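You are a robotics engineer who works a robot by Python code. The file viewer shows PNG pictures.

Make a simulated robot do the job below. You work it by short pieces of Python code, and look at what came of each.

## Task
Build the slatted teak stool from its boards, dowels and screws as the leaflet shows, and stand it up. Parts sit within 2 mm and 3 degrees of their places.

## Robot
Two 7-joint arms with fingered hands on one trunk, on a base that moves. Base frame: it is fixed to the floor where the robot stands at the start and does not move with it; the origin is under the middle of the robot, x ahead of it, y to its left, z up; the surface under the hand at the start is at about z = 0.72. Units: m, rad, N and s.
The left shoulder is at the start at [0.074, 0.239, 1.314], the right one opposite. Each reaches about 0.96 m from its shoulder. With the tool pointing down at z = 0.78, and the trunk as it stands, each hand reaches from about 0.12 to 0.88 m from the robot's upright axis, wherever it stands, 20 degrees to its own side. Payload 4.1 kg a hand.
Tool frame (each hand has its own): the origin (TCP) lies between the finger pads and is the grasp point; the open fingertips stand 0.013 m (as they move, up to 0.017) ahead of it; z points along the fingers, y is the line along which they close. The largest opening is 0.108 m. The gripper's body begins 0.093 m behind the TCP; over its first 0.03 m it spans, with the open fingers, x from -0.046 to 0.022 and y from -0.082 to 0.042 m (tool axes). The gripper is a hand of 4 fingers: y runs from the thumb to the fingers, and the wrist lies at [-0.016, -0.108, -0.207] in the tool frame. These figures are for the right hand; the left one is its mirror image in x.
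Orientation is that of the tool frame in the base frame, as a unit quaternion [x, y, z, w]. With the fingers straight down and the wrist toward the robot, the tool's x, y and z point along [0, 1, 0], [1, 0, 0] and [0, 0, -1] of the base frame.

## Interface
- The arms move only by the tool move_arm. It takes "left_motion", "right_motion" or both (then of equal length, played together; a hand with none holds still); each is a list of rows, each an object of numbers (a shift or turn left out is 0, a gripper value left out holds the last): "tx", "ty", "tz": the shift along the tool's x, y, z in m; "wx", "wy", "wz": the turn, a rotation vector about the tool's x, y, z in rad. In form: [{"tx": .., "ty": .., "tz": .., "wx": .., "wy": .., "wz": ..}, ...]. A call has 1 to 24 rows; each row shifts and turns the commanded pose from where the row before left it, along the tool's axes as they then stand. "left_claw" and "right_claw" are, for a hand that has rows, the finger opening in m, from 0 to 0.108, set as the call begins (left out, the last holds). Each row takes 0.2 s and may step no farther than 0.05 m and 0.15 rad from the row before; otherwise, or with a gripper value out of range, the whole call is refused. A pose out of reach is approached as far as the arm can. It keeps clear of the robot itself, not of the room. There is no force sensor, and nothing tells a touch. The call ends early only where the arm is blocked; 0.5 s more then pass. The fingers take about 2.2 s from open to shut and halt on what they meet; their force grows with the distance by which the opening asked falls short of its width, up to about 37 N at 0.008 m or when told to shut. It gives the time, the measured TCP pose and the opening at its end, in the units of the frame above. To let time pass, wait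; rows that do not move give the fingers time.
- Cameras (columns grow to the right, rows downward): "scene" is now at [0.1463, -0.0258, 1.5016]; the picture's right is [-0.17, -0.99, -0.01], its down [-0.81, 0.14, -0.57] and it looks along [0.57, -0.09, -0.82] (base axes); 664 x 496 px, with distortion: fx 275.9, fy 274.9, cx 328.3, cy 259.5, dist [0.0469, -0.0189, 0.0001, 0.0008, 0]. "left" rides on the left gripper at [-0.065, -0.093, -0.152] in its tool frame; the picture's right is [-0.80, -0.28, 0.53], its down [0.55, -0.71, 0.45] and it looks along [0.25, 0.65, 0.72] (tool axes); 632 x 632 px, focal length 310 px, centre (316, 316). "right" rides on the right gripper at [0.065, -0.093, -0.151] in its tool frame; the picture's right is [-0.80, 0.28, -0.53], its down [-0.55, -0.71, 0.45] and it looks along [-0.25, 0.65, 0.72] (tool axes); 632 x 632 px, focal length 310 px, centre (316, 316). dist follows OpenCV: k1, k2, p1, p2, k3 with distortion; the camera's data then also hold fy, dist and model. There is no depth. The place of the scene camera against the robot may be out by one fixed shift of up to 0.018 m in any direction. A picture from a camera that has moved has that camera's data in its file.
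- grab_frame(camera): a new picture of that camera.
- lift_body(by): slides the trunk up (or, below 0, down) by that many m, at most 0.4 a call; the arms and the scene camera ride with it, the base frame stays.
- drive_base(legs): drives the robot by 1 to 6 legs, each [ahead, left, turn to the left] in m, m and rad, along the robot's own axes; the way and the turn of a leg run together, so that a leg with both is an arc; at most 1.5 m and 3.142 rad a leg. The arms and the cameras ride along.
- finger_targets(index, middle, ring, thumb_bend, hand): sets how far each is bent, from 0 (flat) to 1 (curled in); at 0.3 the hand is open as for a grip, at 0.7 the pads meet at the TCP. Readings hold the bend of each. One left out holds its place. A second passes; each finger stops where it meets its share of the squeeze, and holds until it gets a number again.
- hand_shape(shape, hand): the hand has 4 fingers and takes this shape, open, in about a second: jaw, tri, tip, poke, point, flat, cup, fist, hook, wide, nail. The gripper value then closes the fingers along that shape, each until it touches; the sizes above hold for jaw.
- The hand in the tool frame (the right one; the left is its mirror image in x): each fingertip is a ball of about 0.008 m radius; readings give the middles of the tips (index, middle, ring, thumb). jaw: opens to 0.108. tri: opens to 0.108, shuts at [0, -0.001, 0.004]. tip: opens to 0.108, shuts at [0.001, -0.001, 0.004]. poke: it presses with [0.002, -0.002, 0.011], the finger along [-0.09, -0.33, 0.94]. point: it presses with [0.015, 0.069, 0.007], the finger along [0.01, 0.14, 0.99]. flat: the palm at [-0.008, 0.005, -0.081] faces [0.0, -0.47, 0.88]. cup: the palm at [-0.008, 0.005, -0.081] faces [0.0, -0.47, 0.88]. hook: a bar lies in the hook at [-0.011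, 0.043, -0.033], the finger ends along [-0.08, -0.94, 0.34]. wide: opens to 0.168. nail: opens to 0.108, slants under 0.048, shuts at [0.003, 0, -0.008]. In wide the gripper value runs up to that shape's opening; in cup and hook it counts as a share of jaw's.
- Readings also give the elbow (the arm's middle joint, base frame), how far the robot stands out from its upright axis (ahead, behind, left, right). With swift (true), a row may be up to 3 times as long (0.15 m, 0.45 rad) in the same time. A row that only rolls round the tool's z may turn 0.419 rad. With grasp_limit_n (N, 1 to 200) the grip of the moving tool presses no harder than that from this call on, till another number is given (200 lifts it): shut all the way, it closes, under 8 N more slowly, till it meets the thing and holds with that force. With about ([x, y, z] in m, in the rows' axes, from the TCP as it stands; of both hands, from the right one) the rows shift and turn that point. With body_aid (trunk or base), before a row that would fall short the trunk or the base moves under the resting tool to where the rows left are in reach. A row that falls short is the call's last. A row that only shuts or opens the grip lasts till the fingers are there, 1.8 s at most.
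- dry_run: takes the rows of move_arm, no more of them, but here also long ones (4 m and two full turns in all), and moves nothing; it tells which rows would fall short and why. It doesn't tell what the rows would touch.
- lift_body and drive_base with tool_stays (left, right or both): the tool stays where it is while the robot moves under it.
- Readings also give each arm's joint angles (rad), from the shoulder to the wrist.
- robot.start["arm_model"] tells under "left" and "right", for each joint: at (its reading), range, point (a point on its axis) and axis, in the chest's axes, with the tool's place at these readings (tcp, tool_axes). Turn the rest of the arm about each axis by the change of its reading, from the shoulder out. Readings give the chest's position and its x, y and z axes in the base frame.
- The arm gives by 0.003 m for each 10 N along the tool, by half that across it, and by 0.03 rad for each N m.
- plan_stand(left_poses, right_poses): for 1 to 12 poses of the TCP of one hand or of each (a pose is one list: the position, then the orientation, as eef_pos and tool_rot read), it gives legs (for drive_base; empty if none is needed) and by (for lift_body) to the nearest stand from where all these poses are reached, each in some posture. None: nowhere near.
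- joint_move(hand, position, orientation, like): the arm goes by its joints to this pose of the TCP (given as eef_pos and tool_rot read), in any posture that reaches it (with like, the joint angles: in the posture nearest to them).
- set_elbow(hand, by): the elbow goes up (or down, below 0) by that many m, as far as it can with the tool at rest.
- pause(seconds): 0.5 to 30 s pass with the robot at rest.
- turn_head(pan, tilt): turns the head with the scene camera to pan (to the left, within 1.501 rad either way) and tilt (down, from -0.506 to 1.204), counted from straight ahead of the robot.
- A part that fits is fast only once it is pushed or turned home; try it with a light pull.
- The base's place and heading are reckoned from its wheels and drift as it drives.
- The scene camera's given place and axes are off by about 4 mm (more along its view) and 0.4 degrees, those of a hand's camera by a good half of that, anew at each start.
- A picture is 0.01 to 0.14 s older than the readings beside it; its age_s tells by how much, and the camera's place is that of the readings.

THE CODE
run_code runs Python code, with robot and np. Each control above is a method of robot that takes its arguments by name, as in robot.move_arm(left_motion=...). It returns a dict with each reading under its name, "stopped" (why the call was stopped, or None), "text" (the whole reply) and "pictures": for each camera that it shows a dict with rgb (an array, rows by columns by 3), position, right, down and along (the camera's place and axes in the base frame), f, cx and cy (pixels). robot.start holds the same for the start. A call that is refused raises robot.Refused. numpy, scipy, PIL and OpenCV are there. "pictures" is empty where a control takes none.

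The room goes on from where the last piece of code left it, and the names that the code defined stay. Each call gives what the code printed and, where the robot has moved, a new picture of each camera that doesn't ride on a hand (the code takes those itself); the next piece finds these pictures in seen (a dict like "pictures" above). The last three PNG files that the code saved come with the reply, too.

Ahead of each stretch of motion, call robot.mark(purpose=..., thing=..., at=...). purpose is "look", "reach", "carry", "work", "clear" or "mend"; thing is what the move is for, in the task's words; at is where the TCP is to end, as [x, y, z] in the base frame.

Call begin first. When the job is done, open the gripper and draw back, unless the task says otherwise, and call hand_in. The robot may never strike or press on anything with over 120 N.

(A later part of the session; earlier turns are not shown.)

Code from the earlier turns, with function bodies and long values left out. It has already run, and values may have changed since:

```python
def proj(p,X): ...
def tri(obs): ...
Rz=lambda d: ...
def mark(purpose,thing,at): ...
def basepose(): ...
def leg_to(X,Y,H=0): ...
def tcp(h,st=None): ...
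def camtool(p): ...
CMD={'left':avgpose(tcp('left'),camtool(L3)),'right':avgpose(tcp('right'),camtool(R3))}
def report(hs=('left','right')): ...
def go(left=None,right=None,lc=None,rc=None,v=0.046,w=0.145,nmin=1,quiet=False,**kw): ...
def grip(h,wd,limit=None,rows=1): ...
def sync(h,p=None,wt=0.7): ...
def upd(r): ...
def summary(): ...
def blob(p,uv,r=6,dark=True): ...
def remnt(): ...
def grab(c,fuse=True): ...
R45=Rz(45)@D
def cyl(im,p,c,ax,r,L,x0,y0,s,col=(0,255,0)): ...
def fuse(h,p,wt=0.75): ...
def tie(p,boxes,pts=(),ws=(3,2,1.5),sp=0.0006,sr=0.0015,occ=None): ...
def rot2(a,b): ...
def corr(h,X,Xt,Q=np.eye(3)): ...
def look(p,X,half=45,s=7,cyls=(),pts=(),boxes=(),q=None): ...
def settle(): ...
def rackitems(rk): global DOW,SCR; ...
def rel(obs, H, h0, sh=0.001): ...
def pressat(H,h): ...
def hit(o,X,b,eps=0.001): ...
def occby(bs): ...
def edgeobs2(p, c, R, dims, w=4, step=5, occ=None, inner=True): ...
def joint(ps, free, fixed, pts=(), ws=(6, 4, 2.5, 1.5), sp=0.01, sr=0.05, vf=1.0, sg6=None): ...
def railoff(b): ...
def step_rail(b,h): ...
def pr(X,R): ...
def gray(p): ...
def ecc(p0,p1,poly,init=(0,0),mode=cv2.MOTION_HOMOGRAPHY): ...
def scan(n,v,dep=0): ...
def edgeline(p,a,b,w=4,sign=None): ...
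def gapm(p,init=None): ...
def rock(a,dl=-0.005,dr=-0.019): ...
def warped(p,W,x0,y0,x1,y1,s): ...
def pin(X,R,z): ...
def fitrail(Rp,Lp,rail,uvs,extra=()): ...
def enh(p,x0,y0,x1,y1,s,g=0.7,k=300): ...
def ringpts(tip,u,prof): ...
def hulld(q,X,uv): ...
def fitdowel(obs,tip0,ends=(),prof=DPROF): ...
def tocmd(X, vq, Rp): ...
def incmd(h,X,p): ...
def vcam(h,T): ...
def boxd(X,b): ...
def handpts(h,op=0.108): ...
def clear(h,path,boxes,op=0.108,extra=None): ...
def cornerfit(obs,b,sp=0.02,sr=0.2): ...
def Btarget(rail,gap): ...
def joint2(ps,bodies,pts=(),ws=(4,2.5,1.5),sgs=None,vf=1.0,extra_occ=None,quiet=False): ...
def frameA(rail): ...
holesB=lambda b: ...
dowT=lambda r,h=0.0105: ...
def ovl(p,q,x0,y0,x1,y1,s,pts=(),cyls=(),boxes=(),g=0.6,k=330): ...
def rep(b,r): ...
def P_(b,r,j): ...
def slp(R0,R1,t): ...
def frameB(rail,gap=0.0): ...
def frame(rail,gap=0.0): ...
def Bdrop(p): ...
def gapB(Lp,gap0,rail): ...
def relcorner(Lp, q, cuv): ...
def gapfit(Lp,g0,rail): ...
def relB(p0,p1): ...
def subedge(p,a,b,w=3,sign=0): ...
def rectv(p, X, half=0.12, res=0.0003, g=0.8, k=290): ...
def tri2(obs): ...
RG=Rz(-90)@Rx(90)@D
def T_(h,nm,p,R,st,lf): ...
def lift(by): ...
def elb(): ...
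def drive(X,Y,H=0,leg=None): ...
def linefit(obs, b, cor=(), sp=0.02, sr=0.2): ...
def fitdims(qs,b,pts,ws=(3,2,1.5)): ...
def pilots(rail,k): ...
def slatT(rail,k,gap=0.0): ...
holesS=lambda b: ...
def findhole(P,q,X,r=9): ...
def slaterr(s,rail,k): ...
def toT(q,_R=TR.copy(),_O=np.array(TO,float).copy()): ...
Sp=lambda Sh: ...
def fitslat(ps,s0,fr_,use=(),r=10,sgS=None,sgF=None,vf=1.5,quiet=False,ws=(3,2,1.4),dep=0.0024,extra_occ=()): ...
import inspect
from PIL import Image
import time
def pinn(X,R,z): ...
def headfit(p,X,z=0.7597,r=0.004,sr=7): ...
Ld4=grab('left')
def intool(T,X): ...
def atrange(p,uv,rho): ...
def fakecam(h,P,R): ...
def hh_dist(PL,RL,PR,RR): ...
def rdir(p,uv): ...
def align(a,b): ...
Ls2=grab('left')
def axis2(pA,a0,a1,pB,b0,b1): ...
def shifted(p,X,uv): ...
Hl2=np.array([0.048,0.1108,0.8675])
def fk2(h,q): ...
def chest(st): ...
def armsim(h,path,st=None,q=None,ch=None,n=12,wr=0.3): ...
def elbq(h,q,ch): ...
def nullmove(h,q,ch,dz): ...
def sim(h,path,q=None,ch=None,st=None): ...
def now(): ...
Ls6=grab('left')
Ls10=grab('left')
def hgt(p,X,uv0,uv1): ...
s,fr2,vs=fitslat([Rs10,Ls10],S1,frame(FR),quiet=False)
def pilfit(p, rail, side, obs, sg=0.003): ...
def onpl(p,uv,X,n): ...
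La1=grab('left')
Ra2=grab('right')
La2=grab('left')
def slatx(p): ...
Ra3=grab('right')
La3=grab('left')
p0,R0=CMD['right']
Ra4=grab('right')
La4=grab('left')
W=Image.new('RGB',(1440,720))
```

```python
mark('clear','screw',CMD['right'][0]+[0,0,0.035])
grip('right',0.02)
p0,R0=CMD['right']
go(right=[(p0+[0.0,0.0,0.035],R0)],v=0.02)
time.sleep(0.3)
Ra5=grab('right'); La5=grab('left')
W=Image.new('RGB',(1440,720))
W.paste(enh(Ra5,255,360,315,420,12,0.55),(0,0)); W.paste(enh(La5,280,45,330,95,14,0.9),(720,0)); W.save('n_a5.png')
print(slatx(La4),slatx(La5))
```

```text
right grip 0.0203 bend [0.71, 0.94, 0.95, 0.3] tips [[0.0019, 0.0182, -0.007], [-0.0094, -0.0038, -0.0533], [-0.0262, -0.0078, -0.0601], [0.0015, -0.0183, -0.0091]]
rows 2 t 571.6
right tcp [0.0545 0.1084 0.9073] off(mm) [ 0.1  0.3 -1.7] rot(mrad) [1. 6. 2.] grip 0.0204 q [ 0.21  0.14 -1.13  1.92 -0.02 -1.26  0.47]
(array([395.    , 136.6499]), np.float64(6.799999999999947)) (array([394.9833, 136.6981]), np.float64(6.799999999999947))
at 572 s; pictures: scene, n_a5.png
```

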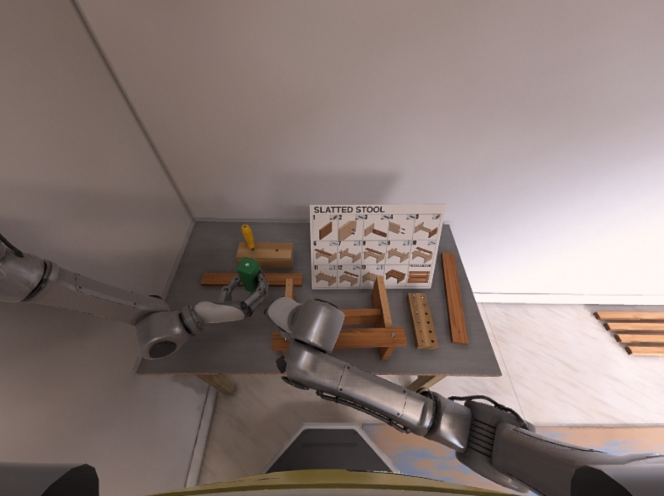

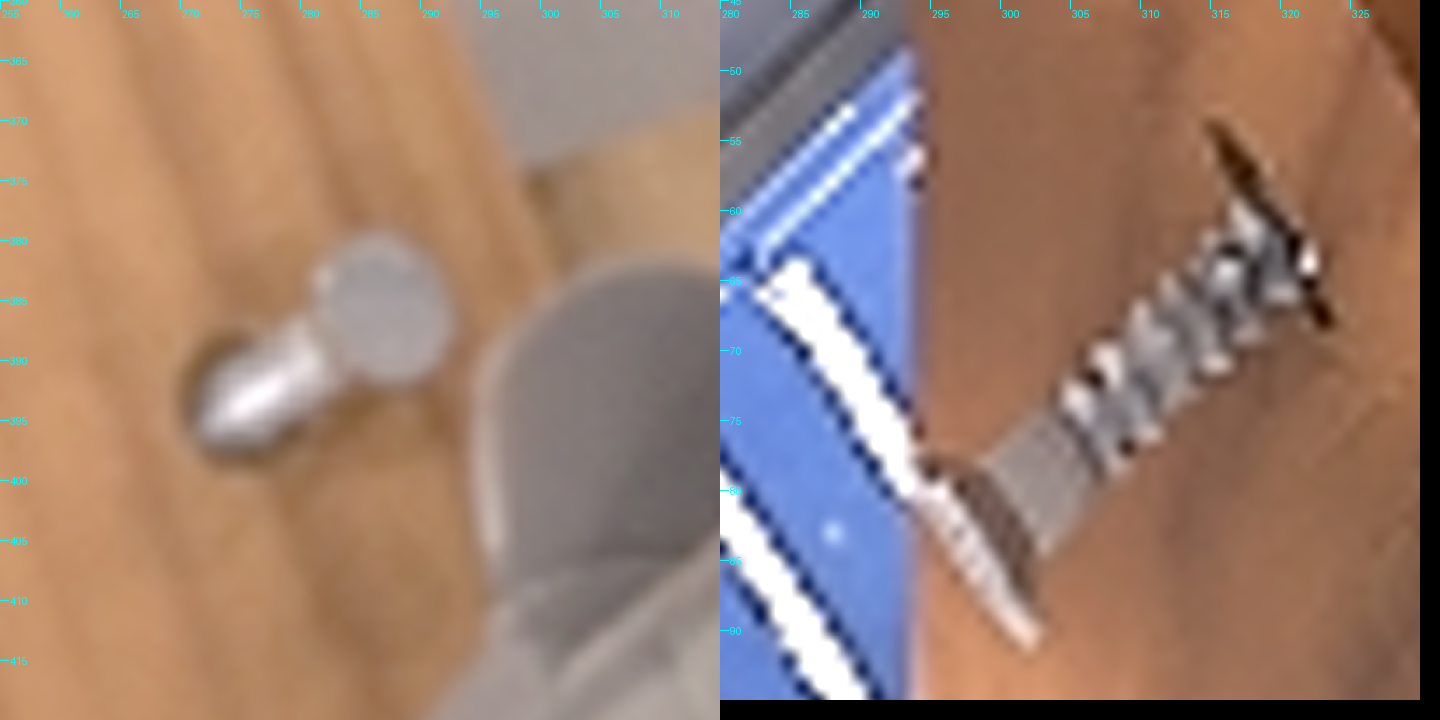

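```python
hd,r1=tri([(Ra5,(286.9,385.6)),(La5,(298.3,84.6))]); hl,r2=tri([(Ra5,(275.6,393.0)),(La5,(319.4,61.0))]); print(hd,hl,hd-hl,r1,r2)
print(hgt(La5,Hl2,(319.4,61.0),(298.3,84.6)))
print(tcp('left')[0],tcp('right')[0],basepose())
```

```text
[0.0517 0.1125 0.8811] [0.0506 0.1122 0.8653] [0.0011 0.0003 0.0158] [array([-1. ,  0.3]), array([0.2, 1.4])] [array([-1.3,  0.3]), array([0.2, 2. ])]
[ 0.0013 -0.0001  0.0159]
[0.1749 0.1886 0.9651] [0.0545 0.1084 0.9073] [-0.3402 -0.0184 -0.0093]
at 572 s; pictures: none, as the robot has not moved
```

```python
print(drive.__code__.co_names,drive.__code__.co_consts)
st=Ra5['st']; ch0=chest(st); b0=basepose()
def chat(X,Y,dz=0,H=0.0):
    st=now(); c,Rc=chest(st); b=basepose(); Q=Rz(np.degrees(H-b[2]))
    o=Q@(c-np.array([b[0],b[1],0])); return o+np.array([X,Y,dz]),Q@Rc
def restand(h,ch1,q=None,ch=None,pose=None):
    st=now(); ch=ch or chest(st); q=np.array(st[h+'_joint angles'] if q is None else q); c,Rc=ch; p,Rn,_,_=fk2(h,q); P=c+Rc@p; R=Rc@Rn
    return armsim(h,[(P,R)],st=st,q=q,ch=ch1)[0][0]
for B in [(-0.31,-0.15)]:
    ch1=chat(*B); q1=restand('left',ch1); print(B,q1,elbq('left',q1,ch1))
    for qq in [q1,nullmove('left',q1,ch1,-0.05)]:
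        print()
        sim('left',[(np.array([0.165,0.18,1.05]),Rz(-15)@RG),(np.array([0.052,0.112,1.04]),Rz(-10)@RG),(np.array([0.052,0.112,1.02]),Rz(-10)@RG),(np.array([0.06,-0.17,1.03]),Rz(-45)@RG),(np.array([0.235,-0.165,1.03]),Rz(-45)@RG),(np.array([0.225,0.115,1.03]),Rz(-10)@RG),(np.array([0.33,0.15,1.04]),RG),(np.array([0.405,0.179,0.96]),RG),(np.array([0.405,0.179,0.878]),RG)],q=qq,ch=ch1,st=st)
    print('right')
    sim('right',[(np.array([0.15,-0.29,0.752]),R45),(np.array([0.24,-0.32,0.752]),R45),(np.array([0.12,-0.17,0.9]),R45),(np.array([0.11,0.112,0.88]),R45),(np.array([0.225,0.115,0.88]),R45),(np.array([0.225,0.115,0.88]),Rz(20)@R45)],ch=ch1,st=st)
```

```text
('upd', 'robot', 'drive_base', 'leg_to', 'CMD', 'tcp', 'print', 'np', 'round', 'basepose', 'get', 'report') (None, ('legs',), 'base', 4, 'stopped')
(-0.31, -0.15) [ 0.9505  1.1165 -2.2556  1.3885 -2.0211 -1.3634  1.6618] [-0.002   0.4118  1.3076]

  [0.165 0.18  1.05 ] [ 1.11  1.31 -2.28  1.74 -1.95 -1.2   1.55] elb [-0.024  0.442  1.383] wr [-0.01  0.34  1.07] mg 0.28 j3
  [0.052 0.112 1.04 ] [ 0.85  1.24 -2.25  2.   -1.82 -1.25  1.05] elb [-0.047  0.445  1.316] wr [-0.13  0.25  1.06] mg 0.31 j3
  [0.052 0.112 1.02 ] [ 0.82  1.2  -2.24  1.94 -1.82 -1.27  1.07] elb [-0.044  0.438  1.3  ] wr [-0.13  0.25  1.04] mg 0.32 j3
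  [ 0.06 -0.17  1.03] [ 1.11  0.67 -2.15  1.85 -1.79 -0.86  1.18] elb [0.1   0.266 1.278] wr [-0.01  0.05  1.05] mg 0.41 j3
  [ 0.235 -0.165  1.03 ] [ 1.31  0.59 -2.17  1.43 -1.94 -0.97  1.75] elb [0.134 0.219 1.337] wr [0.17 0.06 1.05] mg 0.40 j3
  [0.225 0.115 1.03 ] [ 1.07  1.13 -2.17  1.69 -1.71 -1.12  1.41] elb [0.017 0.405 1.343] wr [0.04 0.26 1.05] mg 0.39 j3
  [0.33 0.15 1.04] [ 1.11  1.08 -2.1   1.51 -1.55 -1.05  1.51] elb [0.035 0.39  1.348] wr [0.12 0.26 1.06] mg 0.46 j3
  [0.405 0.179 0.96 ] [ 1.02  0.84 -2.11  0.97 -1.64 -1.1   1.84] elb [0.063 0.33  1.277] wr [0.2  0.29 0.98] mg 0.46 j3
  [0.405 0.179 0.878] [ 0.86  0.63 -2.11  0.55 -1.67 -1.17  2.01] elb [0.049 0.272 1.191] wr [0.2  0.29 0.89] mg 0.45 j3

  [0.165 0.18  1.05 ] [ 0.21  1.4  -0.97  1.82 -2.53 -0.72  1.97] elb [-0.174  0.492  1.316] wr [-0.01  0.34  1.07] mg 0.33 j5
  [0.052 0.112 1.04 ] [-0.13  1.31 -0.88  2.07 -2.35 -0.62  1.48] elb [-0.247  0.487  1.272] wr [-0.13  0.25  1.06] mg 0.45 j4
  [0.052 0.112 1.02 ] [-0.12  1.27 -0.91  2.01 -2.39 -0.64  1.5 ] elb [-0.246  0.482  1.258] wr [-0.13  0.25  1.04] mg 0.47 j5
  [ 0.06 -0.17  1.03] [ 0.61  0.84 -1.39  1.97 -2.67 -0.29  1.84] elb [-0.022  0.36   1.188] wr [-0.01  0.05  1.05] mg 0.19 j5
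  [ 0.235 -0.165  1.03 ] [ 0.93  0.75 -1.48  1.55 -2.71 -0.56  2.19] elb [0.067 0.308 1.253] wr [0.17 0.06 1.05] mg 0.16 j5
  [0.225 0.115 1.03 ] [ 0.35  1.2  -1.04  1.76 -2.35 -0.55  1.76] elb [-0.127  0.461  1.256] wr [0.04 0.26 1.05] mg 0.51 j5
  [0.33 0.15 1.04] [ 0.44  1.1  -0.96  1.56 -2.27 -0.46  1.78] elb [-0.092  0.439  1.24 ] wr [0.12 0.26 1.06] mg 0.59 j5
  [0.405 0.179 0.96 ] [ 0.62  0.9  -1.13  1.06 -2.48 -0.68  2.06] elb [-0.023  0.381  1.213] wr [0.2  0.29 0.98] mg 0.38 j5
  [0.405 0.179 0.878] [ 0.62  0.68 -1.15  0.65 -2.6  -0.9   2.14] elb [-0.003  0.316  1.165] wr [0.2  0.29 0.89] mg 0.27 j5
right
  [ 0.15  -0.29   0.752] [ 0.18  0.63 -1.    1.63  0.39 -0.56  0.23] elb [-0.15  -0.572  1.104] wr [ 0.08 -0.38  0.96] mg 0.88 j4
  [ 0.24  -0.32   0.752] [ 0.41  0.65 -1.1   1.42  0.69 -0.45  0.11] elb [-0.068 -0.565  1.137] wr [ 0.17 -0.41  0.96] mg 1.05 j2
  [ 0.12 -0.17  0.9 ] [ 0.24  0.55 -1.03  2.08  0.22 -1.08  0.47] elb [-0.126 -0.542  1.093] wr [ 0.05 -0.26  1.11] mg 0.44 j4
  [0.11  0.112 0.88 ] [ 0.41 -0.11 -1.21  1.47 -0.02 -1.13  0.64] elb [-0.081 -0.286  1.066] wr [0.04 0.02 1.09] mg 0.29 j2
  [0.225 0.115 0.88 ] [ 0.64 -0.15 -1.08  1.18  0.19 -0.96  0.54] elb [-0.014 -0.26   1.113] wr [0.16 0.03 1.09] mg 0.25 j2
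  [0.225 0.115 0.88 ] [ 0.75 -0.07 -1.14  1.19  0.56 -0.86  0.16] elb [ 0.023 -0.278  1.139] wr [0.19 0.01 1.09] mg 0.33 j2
at 572 s; pictures: none, as the robot has not moved
```

```python
mark('carry','power driver',(0.052,0.112,1.045))
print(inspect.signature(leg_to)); leg=leg_to(-0.31,-0.155,0); print(leg)
r=robot.drive_base(legs=leg if isinstance(leg[0],(list,tuple,np.ndarray)) else [list(map(float,leg))],tool_stays='left'); upd(r); print(r['stopped'])
for h in ('left','right'): CMD[h]=tcp(h)
time.sleep(0.3)
Lb=grab('left'); Rb=grab('right'); sync('left',Lb); sync('right',Rb)
print(basepose()); report(); elb()
W=Image.new('RGB',(1400,700))
W.paste(ovl(Rb,Rb,70,130,350,410,2.5,boxes=[s]+list(fr2)),(0,0)); W.paste(ovl(Lb,Lb,280,0,630,350,2,boxes=[s]+list(fr2)),(700,0)); W.save('n_b1.png')
```

```text
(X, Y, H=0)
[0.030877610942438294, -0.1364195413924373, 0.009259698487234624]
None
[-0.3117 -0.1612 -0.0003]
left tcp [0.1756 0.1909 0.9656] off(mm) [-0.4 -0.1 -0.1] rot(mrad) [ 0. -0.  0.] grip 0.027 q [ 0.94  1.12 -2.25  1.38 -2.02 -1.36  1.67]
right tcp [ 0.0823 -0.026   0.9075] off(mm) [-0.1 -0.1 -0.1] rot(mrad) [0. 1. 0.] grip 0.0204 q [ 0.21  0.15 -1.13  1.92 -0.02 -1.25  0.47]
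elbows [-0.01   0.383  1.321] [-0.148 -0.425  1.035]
at 576 s; pictures: scene, n_b1.png
```

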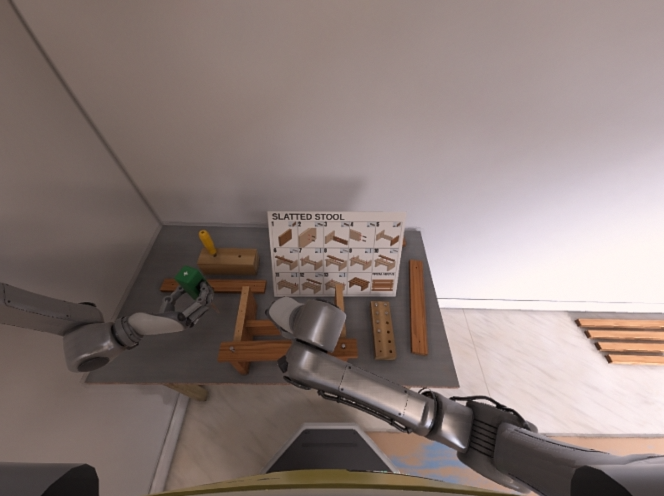

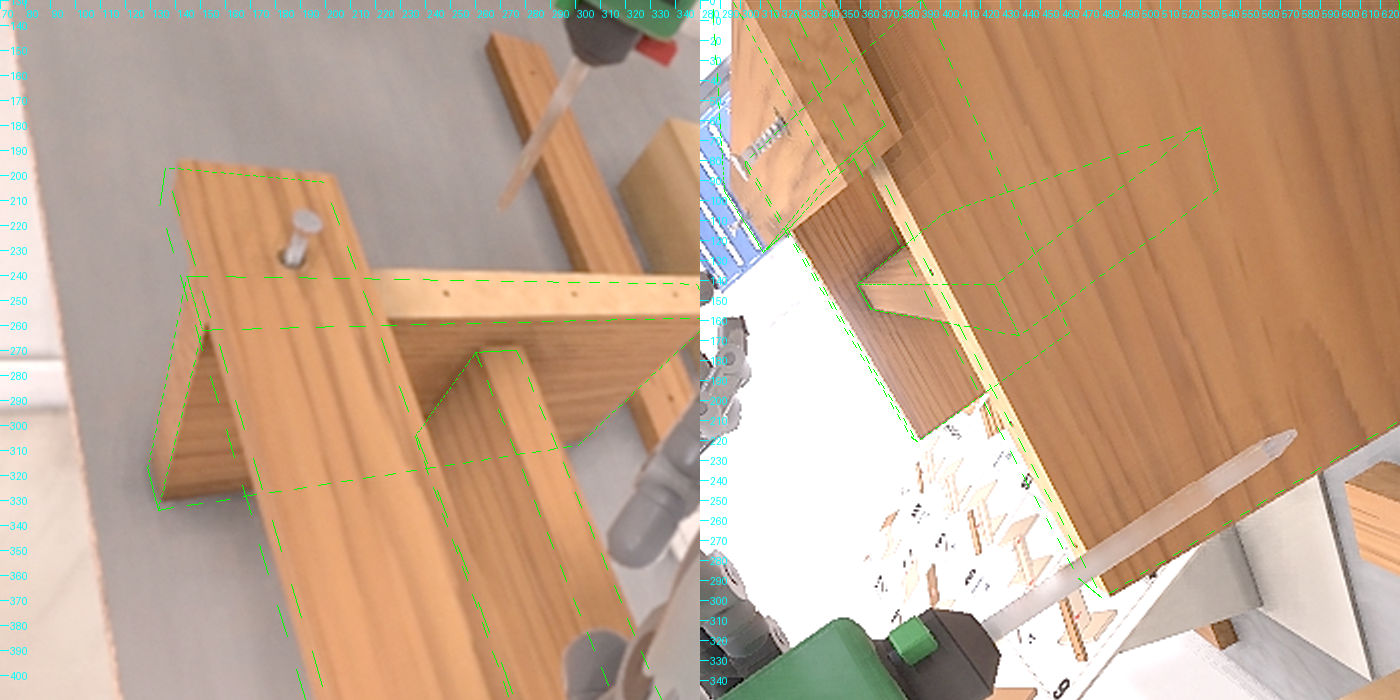

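```python
W=Image.new('RGB',(1440,1440))
W.paste(enh(Rb,255,140,335,220,9,0.8),(0,0)); W.paste(enh(Lb,545,190,595,240,14,0.9),(720,0)); W.paste(enh(Lb,400,290,450,340,14,0.9),(0,720))
W.paste(enh(Lb,240,260,480,500,3,0.7),(720,720)); W.save('n_b2.png')
print(Lb['st']['left_fingertips'],Ld4['st']['left_fingertips'])
```

```text
[[-0.0068, 0.0223, 0.0039], [0.0093, 0.0219, 0.0035], [0.027, 0.0219, 0.0001], [0.0021, -0.0291, 0.0034]] [[-0.0096, 0.0225, 0.0038], [0.01, 0.0234, 0.0048], [0.0275, 0.0229, -0.0006], [0.0029, -0.0295, 0.0025]]
at 576 s; pictures: n_b2.png
```

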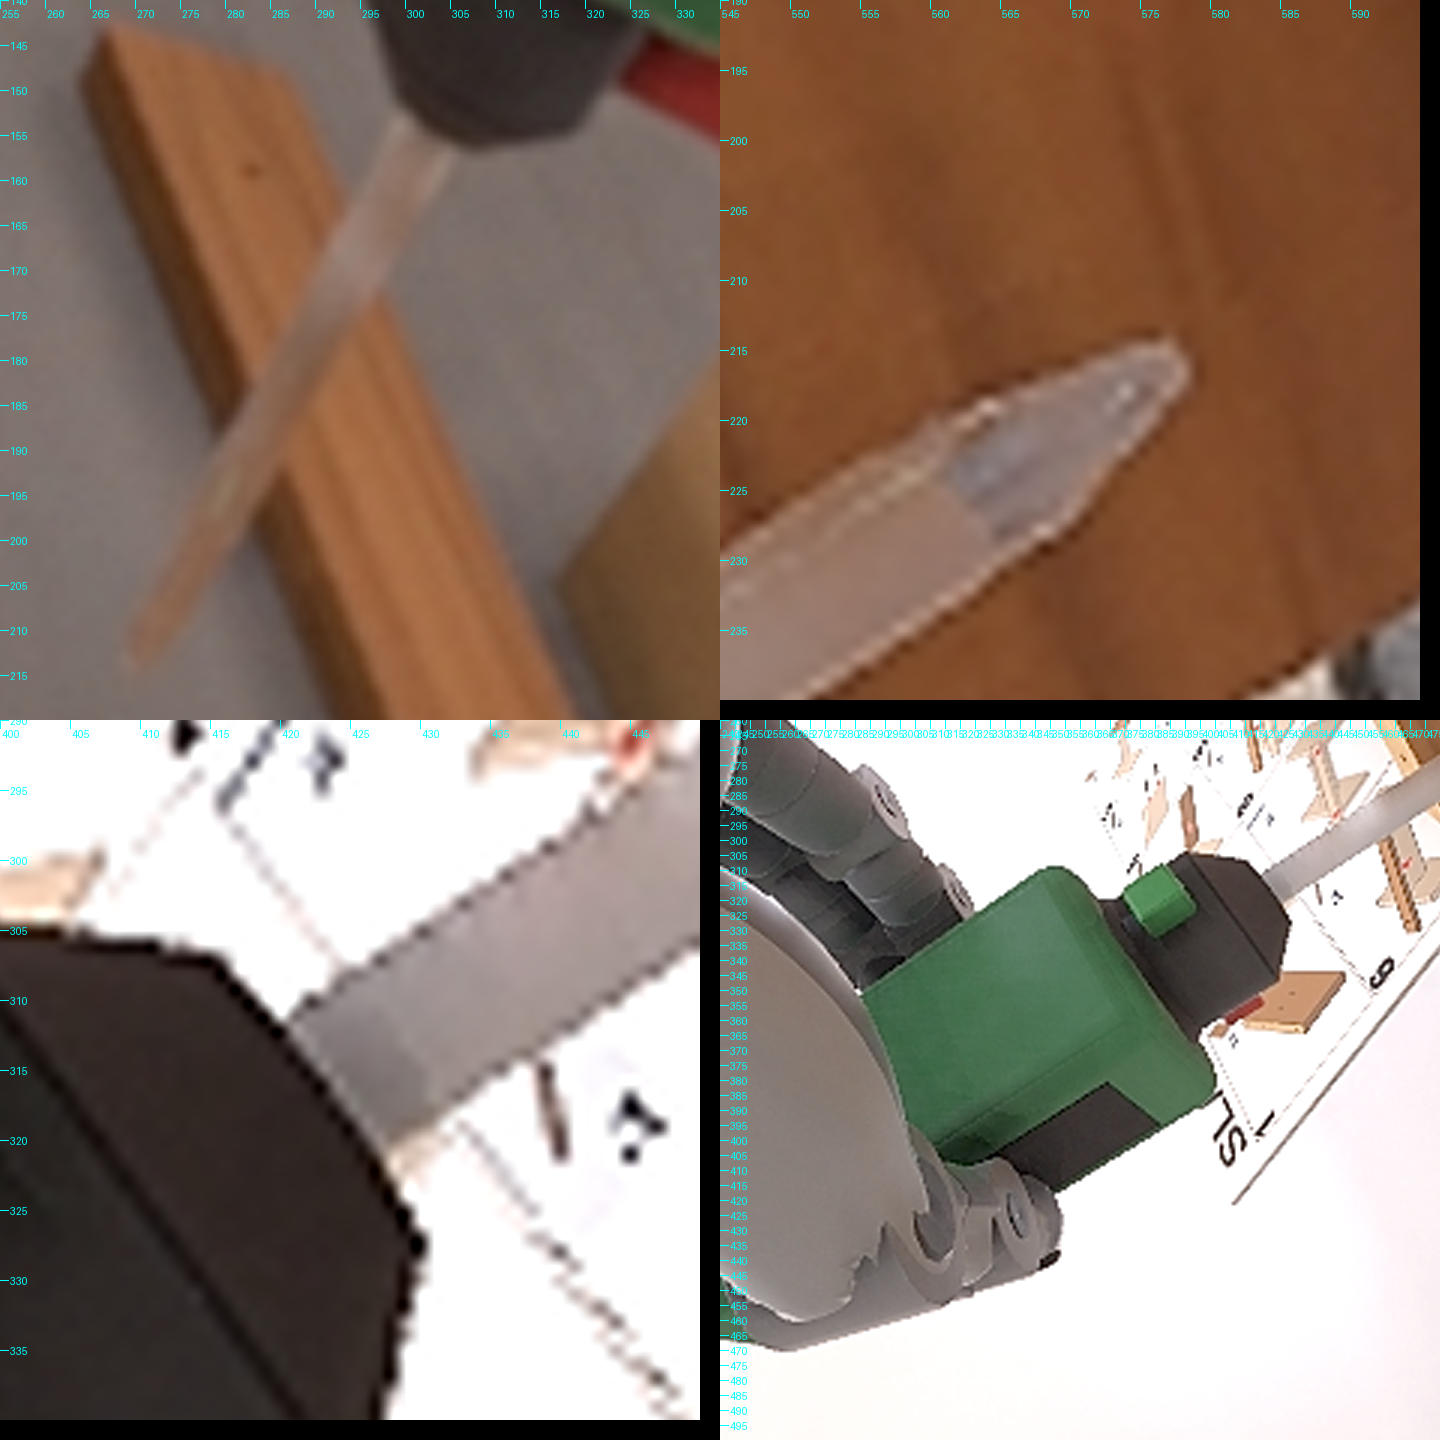

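```python
TL=camtool(Lb)
tp,r=tri([(Rb,(270.0,214.0)),(Lb,(577.8,215.5))]); print(tp,r,intool(TL,tp))
d=axis2(Rb,(302.2,154.6),(277.8,199.0),Lb,(424.3,316.0),(562.0,225.3)); print(d,TL[1].T@d)
for nm,p in [('Ld4',Ld4),('Ld1',None),('Ls2',Ls2),('Ls6',Ls6),('Ls10',Ls10),('La1',La1),('La5',La5),('Lb',Lb)]:
    if p is None: continue
    print(nm,p['st']['t'])
W=Image.new('RGB',(1440,960))
for i,p in enumerate([Ld4,Ls2,Ls6,Ls10,La5,Lb]): W.paste(enh(p,550,190,610,250,8,0.9),((i%3)*480,(i//3)*480))
W.save('n_b3.png')
```

```text
[0.1753 0.1905 0.8146] [array([-1.5,  0.9]), array([-2.1,  4.6])] [-0.1515  0.0007 -0.0007]
[ 0.0017 -0.0526 -0.9986] [-0.9988  0.0451  0.0213]
Ld4 540.2
Ls2 546.8
Ls6 557.1
Ls10 563.5
La1 565.5
La5 571.6
Lb 575.7
at 576 s; pictures: n_b3.png
```

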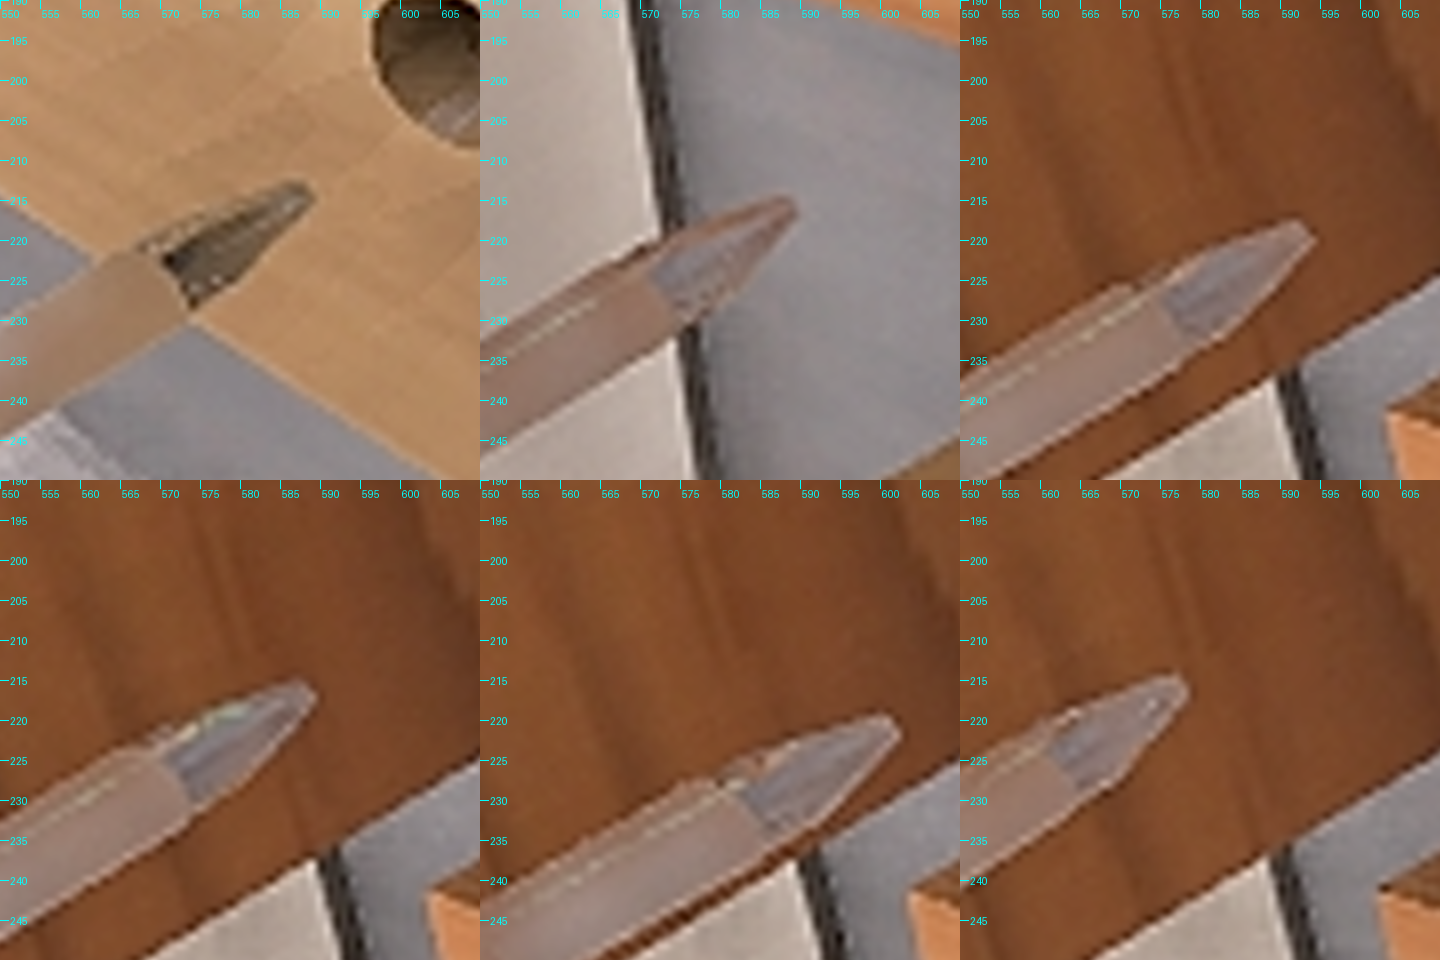

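```python
import cv2
tpl=La5['rgb'][214:240,578:608].astype(np.float32)
def bittip(p,tpl=tpl):
    im=p['rgb'][180:260,540:632].astype(np.float32)
    f=lambda a:(a[...,2]/(a[...,0]+10))
    r=cv2.matchTemplate(f(im),f(tpl),cv2.TM_CCOEFF_NORMED); y,x=np.unravel_index(r.argmax(),r.shape)
    return np.array([x+540+602-578,y+180+220.8-214]),r.max()
for nm in ['Ls6','Ls7','Ls8','Ls9','Ls10','La1','La2','La3','La4','La5','Lb']:
    p=globals()[nm]; print(nm,p['st']['t'],bittip(p),p['st']['left_grip_width'],p['st']['left_bend'],[t[1] for t in p['st']['left_fingertips']])
for i in range(3):
    time.sleep(0.7); p=grab('left'); print(p['st']['t'],bittip(p))
```

```text
Ls6 557.1 (array([595. , 218.8]), np.float32(0.68825996)) 0.0268 [0.59, 0.59, 0.59, 0.55] [0.0218, 0.0232, 0.0229, -0.0295]
Ls7 558.7 (array([595. , 218.8]), np.float32(0.65365034)) 0.0268 [0.59, 0.59, 0.59, 0.55] [0.0218, 0.0232, 0.0229, -0.0295]
Ls8 560.7 (array([595. , 218.8]), np.float32(0.6751878)) 0.0268 [0.59, 0.59, 0.59, 0.55] [0.0218, 0.0232, 0.0229, -0.0295]
Ls9 561.6 (array([595. , 218.8]), np.float32(0.673421)) 0.0268 [0.59, 0.59, 0.59, 0.55] [0.0218, 0.0232, 0.0229, -0.0295]
Ls10 563.5 (array([626. , 205.8]), np.float32(0.6078682)) 0.027 [0.59, 0.59, 0.59, 0.55] [0.0232, 0.023, 0.0225, -0.0283]
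La1 565.5 (array([616. , 211.8]), np.float32(0.6062789)) 0.027 [0.59, 0.59, 0.59, 0.55] [0.0232, 0.023, 0.0225, -0.0283]
La2 567.4 (array([626. , 205.8]), np.float32(0.6089839)) 0.0271 [0.59, 0.59, 0.6, 0.55] [0.0237, 0.0229, 0.0231, -0.0291]
La3 568.4 (array([598. , 218.8]), np.float32(0.74192244)) 0.0263 [0.59, 0.59, 0.59, 0.55] [0.0225, 0.0232, 0.0231, -0.0291]
La4 569.2 (array([598. , 218.8]), np.float32(0.73857725)) 0.0263 [0.59, 0.59, 0.59, 0.55] [0.0225, 0.0232, 0.0231, -0.0291]
La5 571.6 (array([602. , 220.8]), np.float32(0.9999993)) 0.0263 [0.59, 0.59, 0.59, 0.55] [0.0218, 0.0232, 0.0244, -0.0291]
Lb 575.7 (array([588. , 240.8]), np.float32(0.6168566)) 0.027 [0.59, 0.59, 0.6, 0.55] [0.0223, 0.0219, 0.0219, -0.0291]
575.7 (array([588. , 240.8]), np.float32(0.6137754))
575.7 (array([588. , 240.8]), np.float32(0.617196))
575.7 (array([588. , 240.8]), np.float32(0.6143616))
at 576 s; pictures: none, as the robot has not moved
```

```python
BIT=np.array([-0.155,0.003,0.001])
hdL=np.array([0.053,0.1135,0.881]); RD=Rz(-12)@RG
tg=hdL+[0,0,0.011]-RD@BIT; print(tg)
path=[(np.array([0.165,0.185,1.045]),Rz(-17)@RG),(tg+[0.01,0.008,0.012],RD),(tg,RD)]
sim('left',path,st=now()); print(hh_dist(tg,RD,*CMD['right']))
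go(left=path,v=0.03); elb()
time.sleep(0.3)
Lc=grab('left'); Rc_=grab('right')
def two(pA,pB,X,nm,ra=30,rb=30,ga=0.6,gb=0.9):
    W=Image.new('RGB',(1440,720))
    for i,(p,r_,g) in enumerate([(pA,ra,ga),(pB,rb,gb)]):
        u=np.round(proj(p,X)).astype(int); u=np.clip(u,r_,632-r_)
        W.paste(enh(p,u[0]-r_,u[1]-r_,u[0]+r_,u[1]+r_,360//r_,g),(i*720,0))
    W.save(nm)
two(Rc_,Lc,hdL+[0,0,0.002],'n_c1.png',ra=24,rb=45)
```

```text
[0.0526 0.1166 1.047 ]
  [0.165 0.185 1.045] [ 1.11  1.3  -2.29  1.69 -1.99 -1.22  1.59] elb [-0.022  0.44   1.382] wr [-0.    0.35  1.06] mg 0.28 j3
  [0.063 0.125 1.059] [ 0.93  1.31 -2.28  2.01 -1.87 -1.21  1.15] elb [-0.051  0.453  1.349] wr [-0.12  0.27  1.08] mg 0.29 j3
  [0.053 0.117 1.047] [ 0.89  1.27 -2.27  2.   -1.86 -1.23  1.11] elb [-0.048  0.448  1.331] wr [-0.13  0.27  1.06] mg 0.30 j3
0.10054042762603091
rows 11 t 578.9
left tcp [0.0526 0.1168 1.0486] off(mm) [-0.   0.2  1.6] rot(mrad) [-2.  2. -3.] grip 0.0269 q [ 0.77  1.32 -2.12  1.99 -1.94 -1.17  1.15]
elbows [-0.086  0.431  1.343] [-0.15  -0.423  1.034]
at 579 s; pictures: scene, n_c1.png
```

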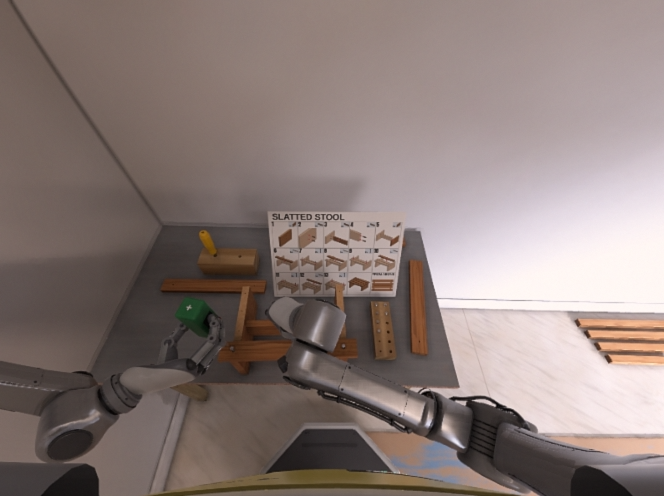

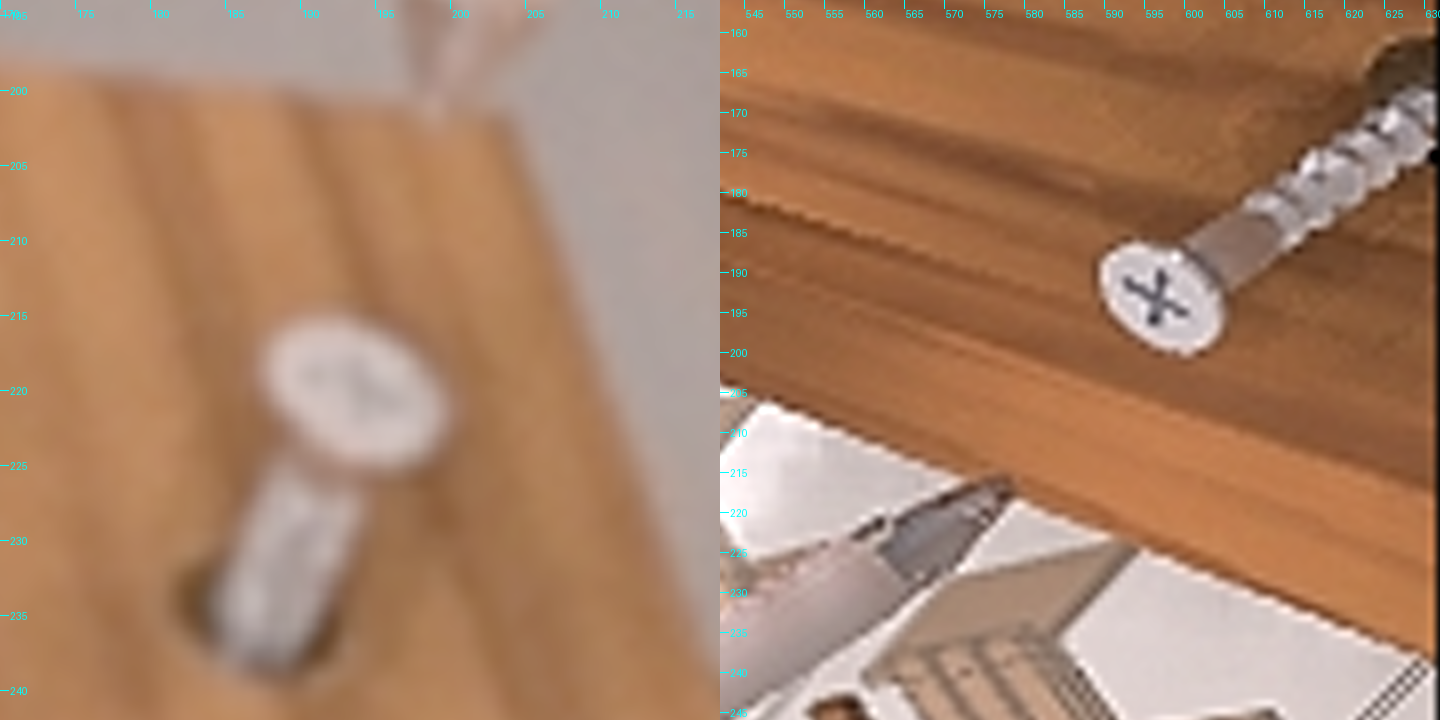

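```python
def rel(pA,pB,a_tip,b_tip,a_h,b_h):
    tp,r1=tri([(pA,a_tip),(pB,b_tip)]); hd,r2=tri([(pA,a_h),(pB,b_h)])
    print('tip',tp,'head',hd,'head-tip mm',np.round((hd-tp)*1000,1),'res',np.round(np.r_[r1[0],r1[1]],1),np.round(np.r_[r2[0],r2[1]],1)); return hd-tp,tp,hd
e,tp,hd=rel(Rc_,Lc,(198.7,202.3),(578.0,216.3),(193.8,220.0),(597.0,193.2))
print(intool(camtool(Lc),tp))
```

```text
tip [0.0526 0.1153 0.8961] head [0.0511 0.1106 0.8831] head-tip mm [ -1.5  -4.7 -13. ] res [-1.5  1.1 -0.9  2.8] [-1.6  1.  -0.9  3. ]
[-0.1525  0.0011 -0.0002]
at 579 s; pictures: none, as the robot has not moved
```

```python
mark('work','screw',CMD['left'][0]+[-0.0015,-0.0047,-0.031])
p0,R0=CMD['left']
go(left=[(p0+e+[0,0,0.0025],R0)],v=0.006)
time.sleep(0.3)
Lc=grab('left'); Rc_=grab('right')
two(Rc_,Lc,hd,'n_c2.png',ra=18,rb=24)
```

```text
rows 2 t 579.7
left tcp [0.0504 0.1107 1.0366] off(mm) [-0.8 -1.2  0.1] rot(mrad) [-2.  2. -3.] grip 0.0269 q [ 0.74  1.29 -2.11  1.97 -1.94 -1.18  1.13]
at 580 s; pictures: scene, n_c2.png
```

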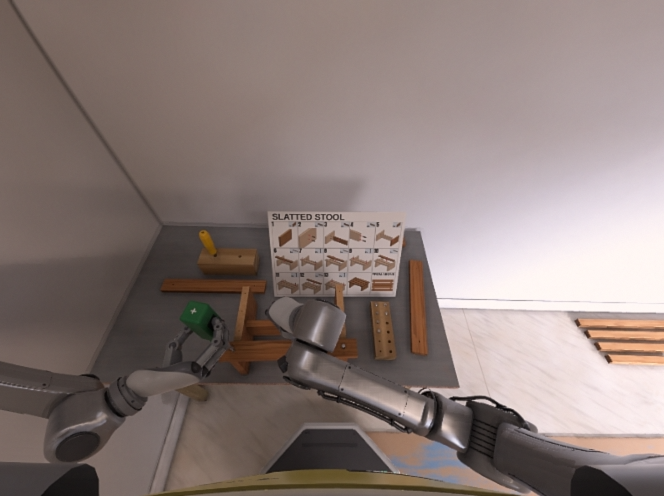

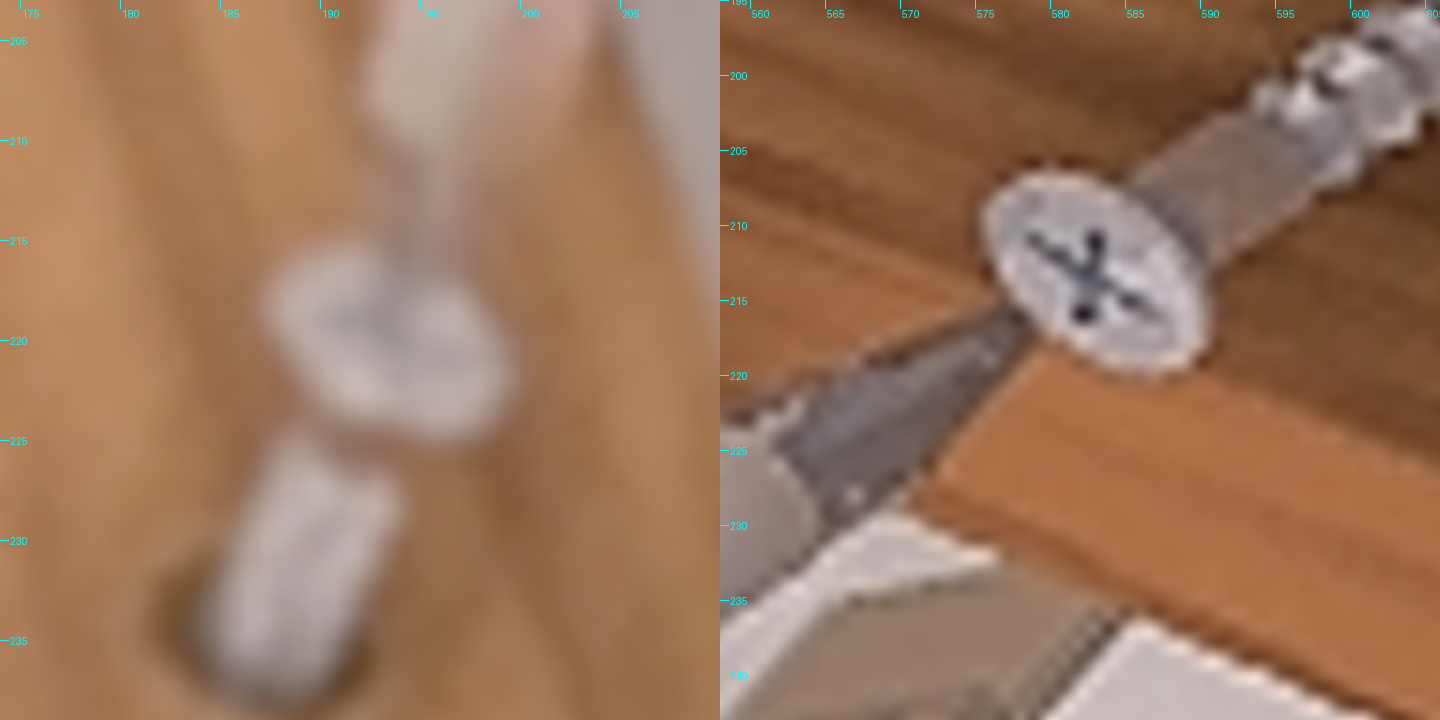

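```python
e,tp,hd=rel(Rc_,Lc,(194.5,217.2),(578.0,216.3),(193.6,220.0),(583.0,213.3))
p0,R0=CMD['left']
go(left=[(p0+[e[0],e[1],-0.006],R0)],v=0.002)
time.sleep(0.3)
Lc=grab('left'); Rc_=grab('right')
two(Rc_,Lc,hd+[0,0,-0.005],'n_c3.png',ra=20,rb=36)
```

```text
tip [0.0506 0.1105 0.8854] head [0.0506 0.1103 0.8829] head-tip mm [ 0.1 -0.2 -2.6] res [-2.3  1.7 -1.2  4.5] [-2.1  1.5 -1.1  4.1]
rows 5 t 580.8
left tcp [0.0509 0.1103 1.0328] off(mm) [-0.4 -1.5  2.3] rot(mrad) [-3.  0. -5.] grip 0.0269 q [ 0.74  1.28 -2.11  1.95 -1.94 -1.18  1.14]
at 581 s; pictures: scene, n_c3.png
```

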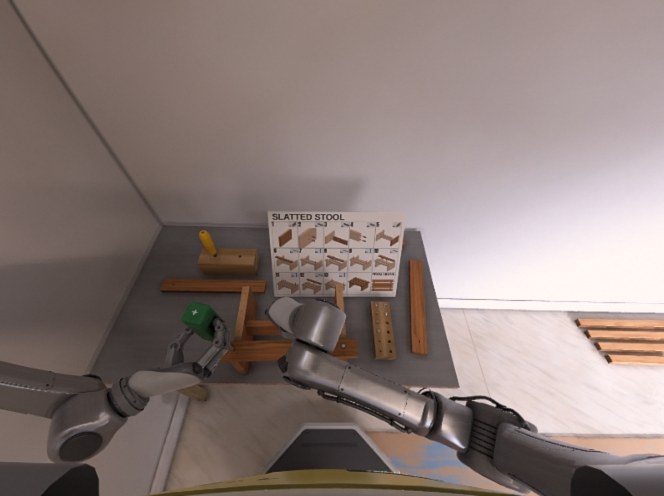

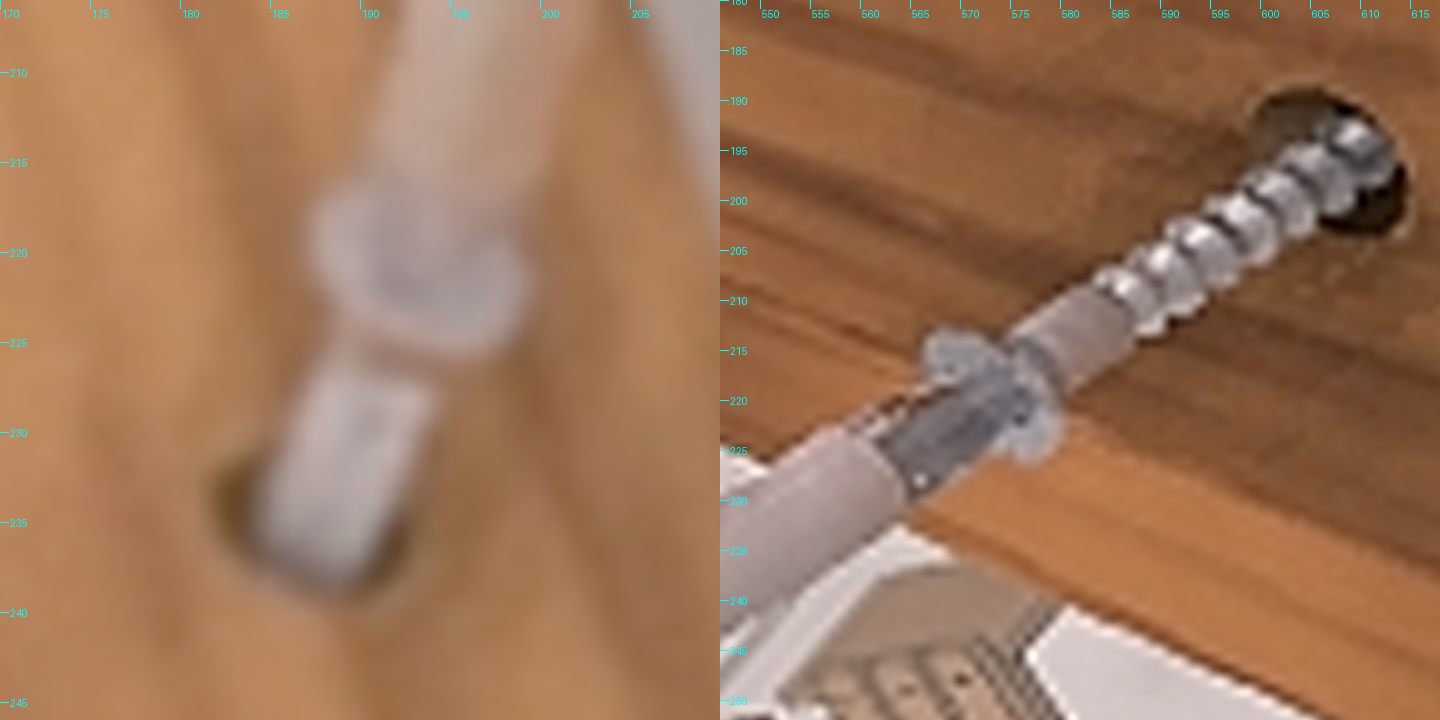

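```python
p0,R0=CMD['left']
go(left=[(p0+[-0.0006,0,-0.004],R0)],v=0.001)
Lc1=grab('left'); time.sleep(0.5)
Lc=grab('left'); Rc_=grab('right'); print(Lc1['st']['t'],Lc['st']['t'],tcp('left')[0]-CMD['left'][0])
two(Rc_,Lc,hd+[0,0,-0.007],'n_c4.png',ra=20,rb=36)
```

```text
rows 6 t 582.5
left tcp [0.0485 0.1106 1.0297] off(mm) [-2.1 -1.2  3.2] rot(mrad) [-8. -2. -1.] grip 0.0261 q [ 0.73  1.27 -2.1   1.94 -1.94 -1.19  1.14]
picture pose and reading differ [ 0.0039 -0.0009  0.0003]
582.5 582.5 [-0.0021 -0.0012  0.0032]
at 585 s; pictures: scene, n_c4.png
```

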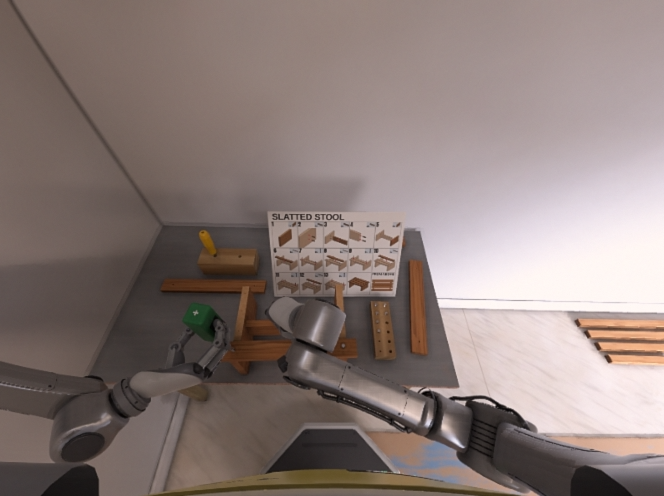

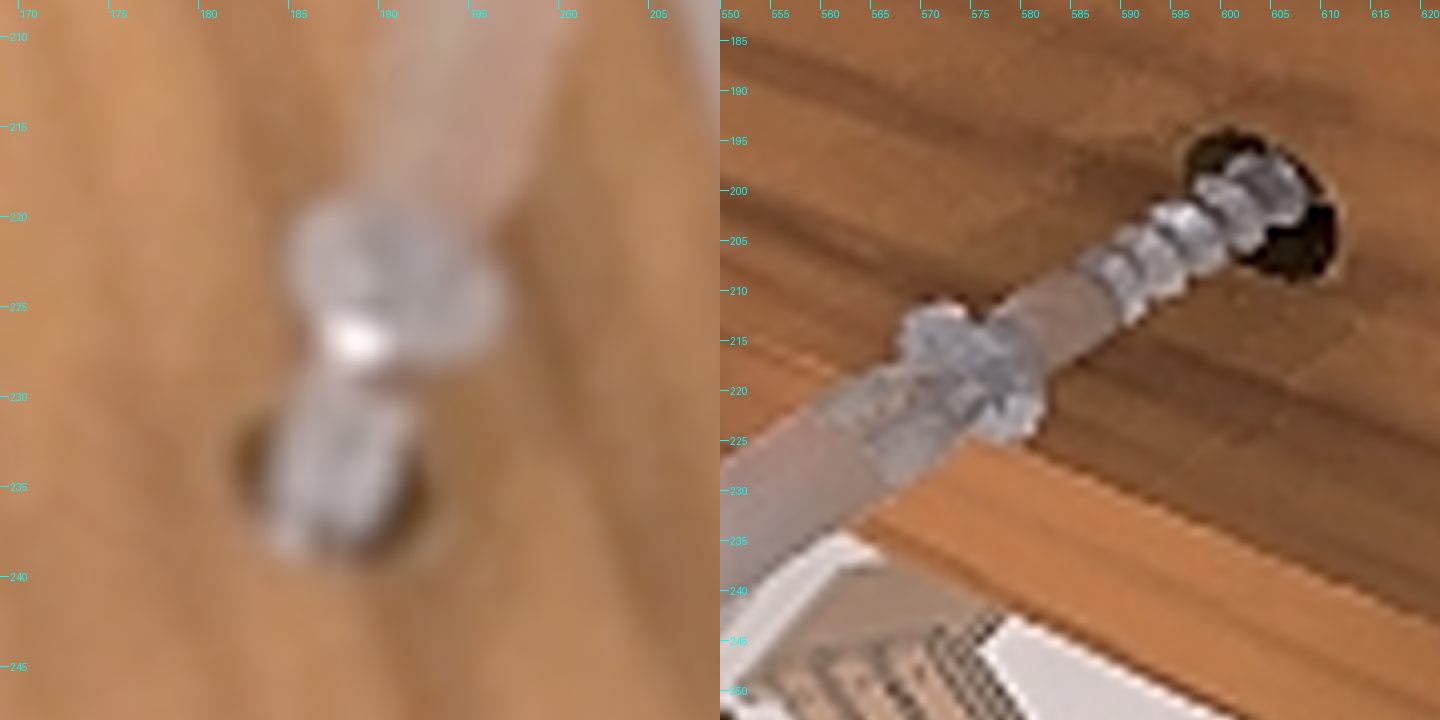

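```python
print(camtool(Lc1)[0]-CMD['left'][0],camtool(Lc)[0]-CMD['left'][0])
p0,R0=CMD['left']
go(left=[(p0+[0.0004,0,-0.008],R0)],v=0.0007)
Lc=grab('left'); Rc_=grab('right'); print(camtool(Lc)[0]-CMD['left'][0])
two(Rc_,Lc,hd+[0,0,-0.012],'n_c5.png',ra=20,rb=36)
```

```text
[-0.0009 -0.0007  0.0031] [ 0.0018 -0.0021  0.0035]
rows 13 t 589.4
left tcp [0.0494 0.1118 1.0244] off(mm) [-1.7  0.   5.9] rot(mrad) [ 0. -4.  4.] grip 0.0266 q [ 0.72  1.26 -2.1   1.92 -1.94 -1.2   1.14]
[-0.0008  0.0005  0.0054]
at 591 s; pictures: scene, n_c5.png
```

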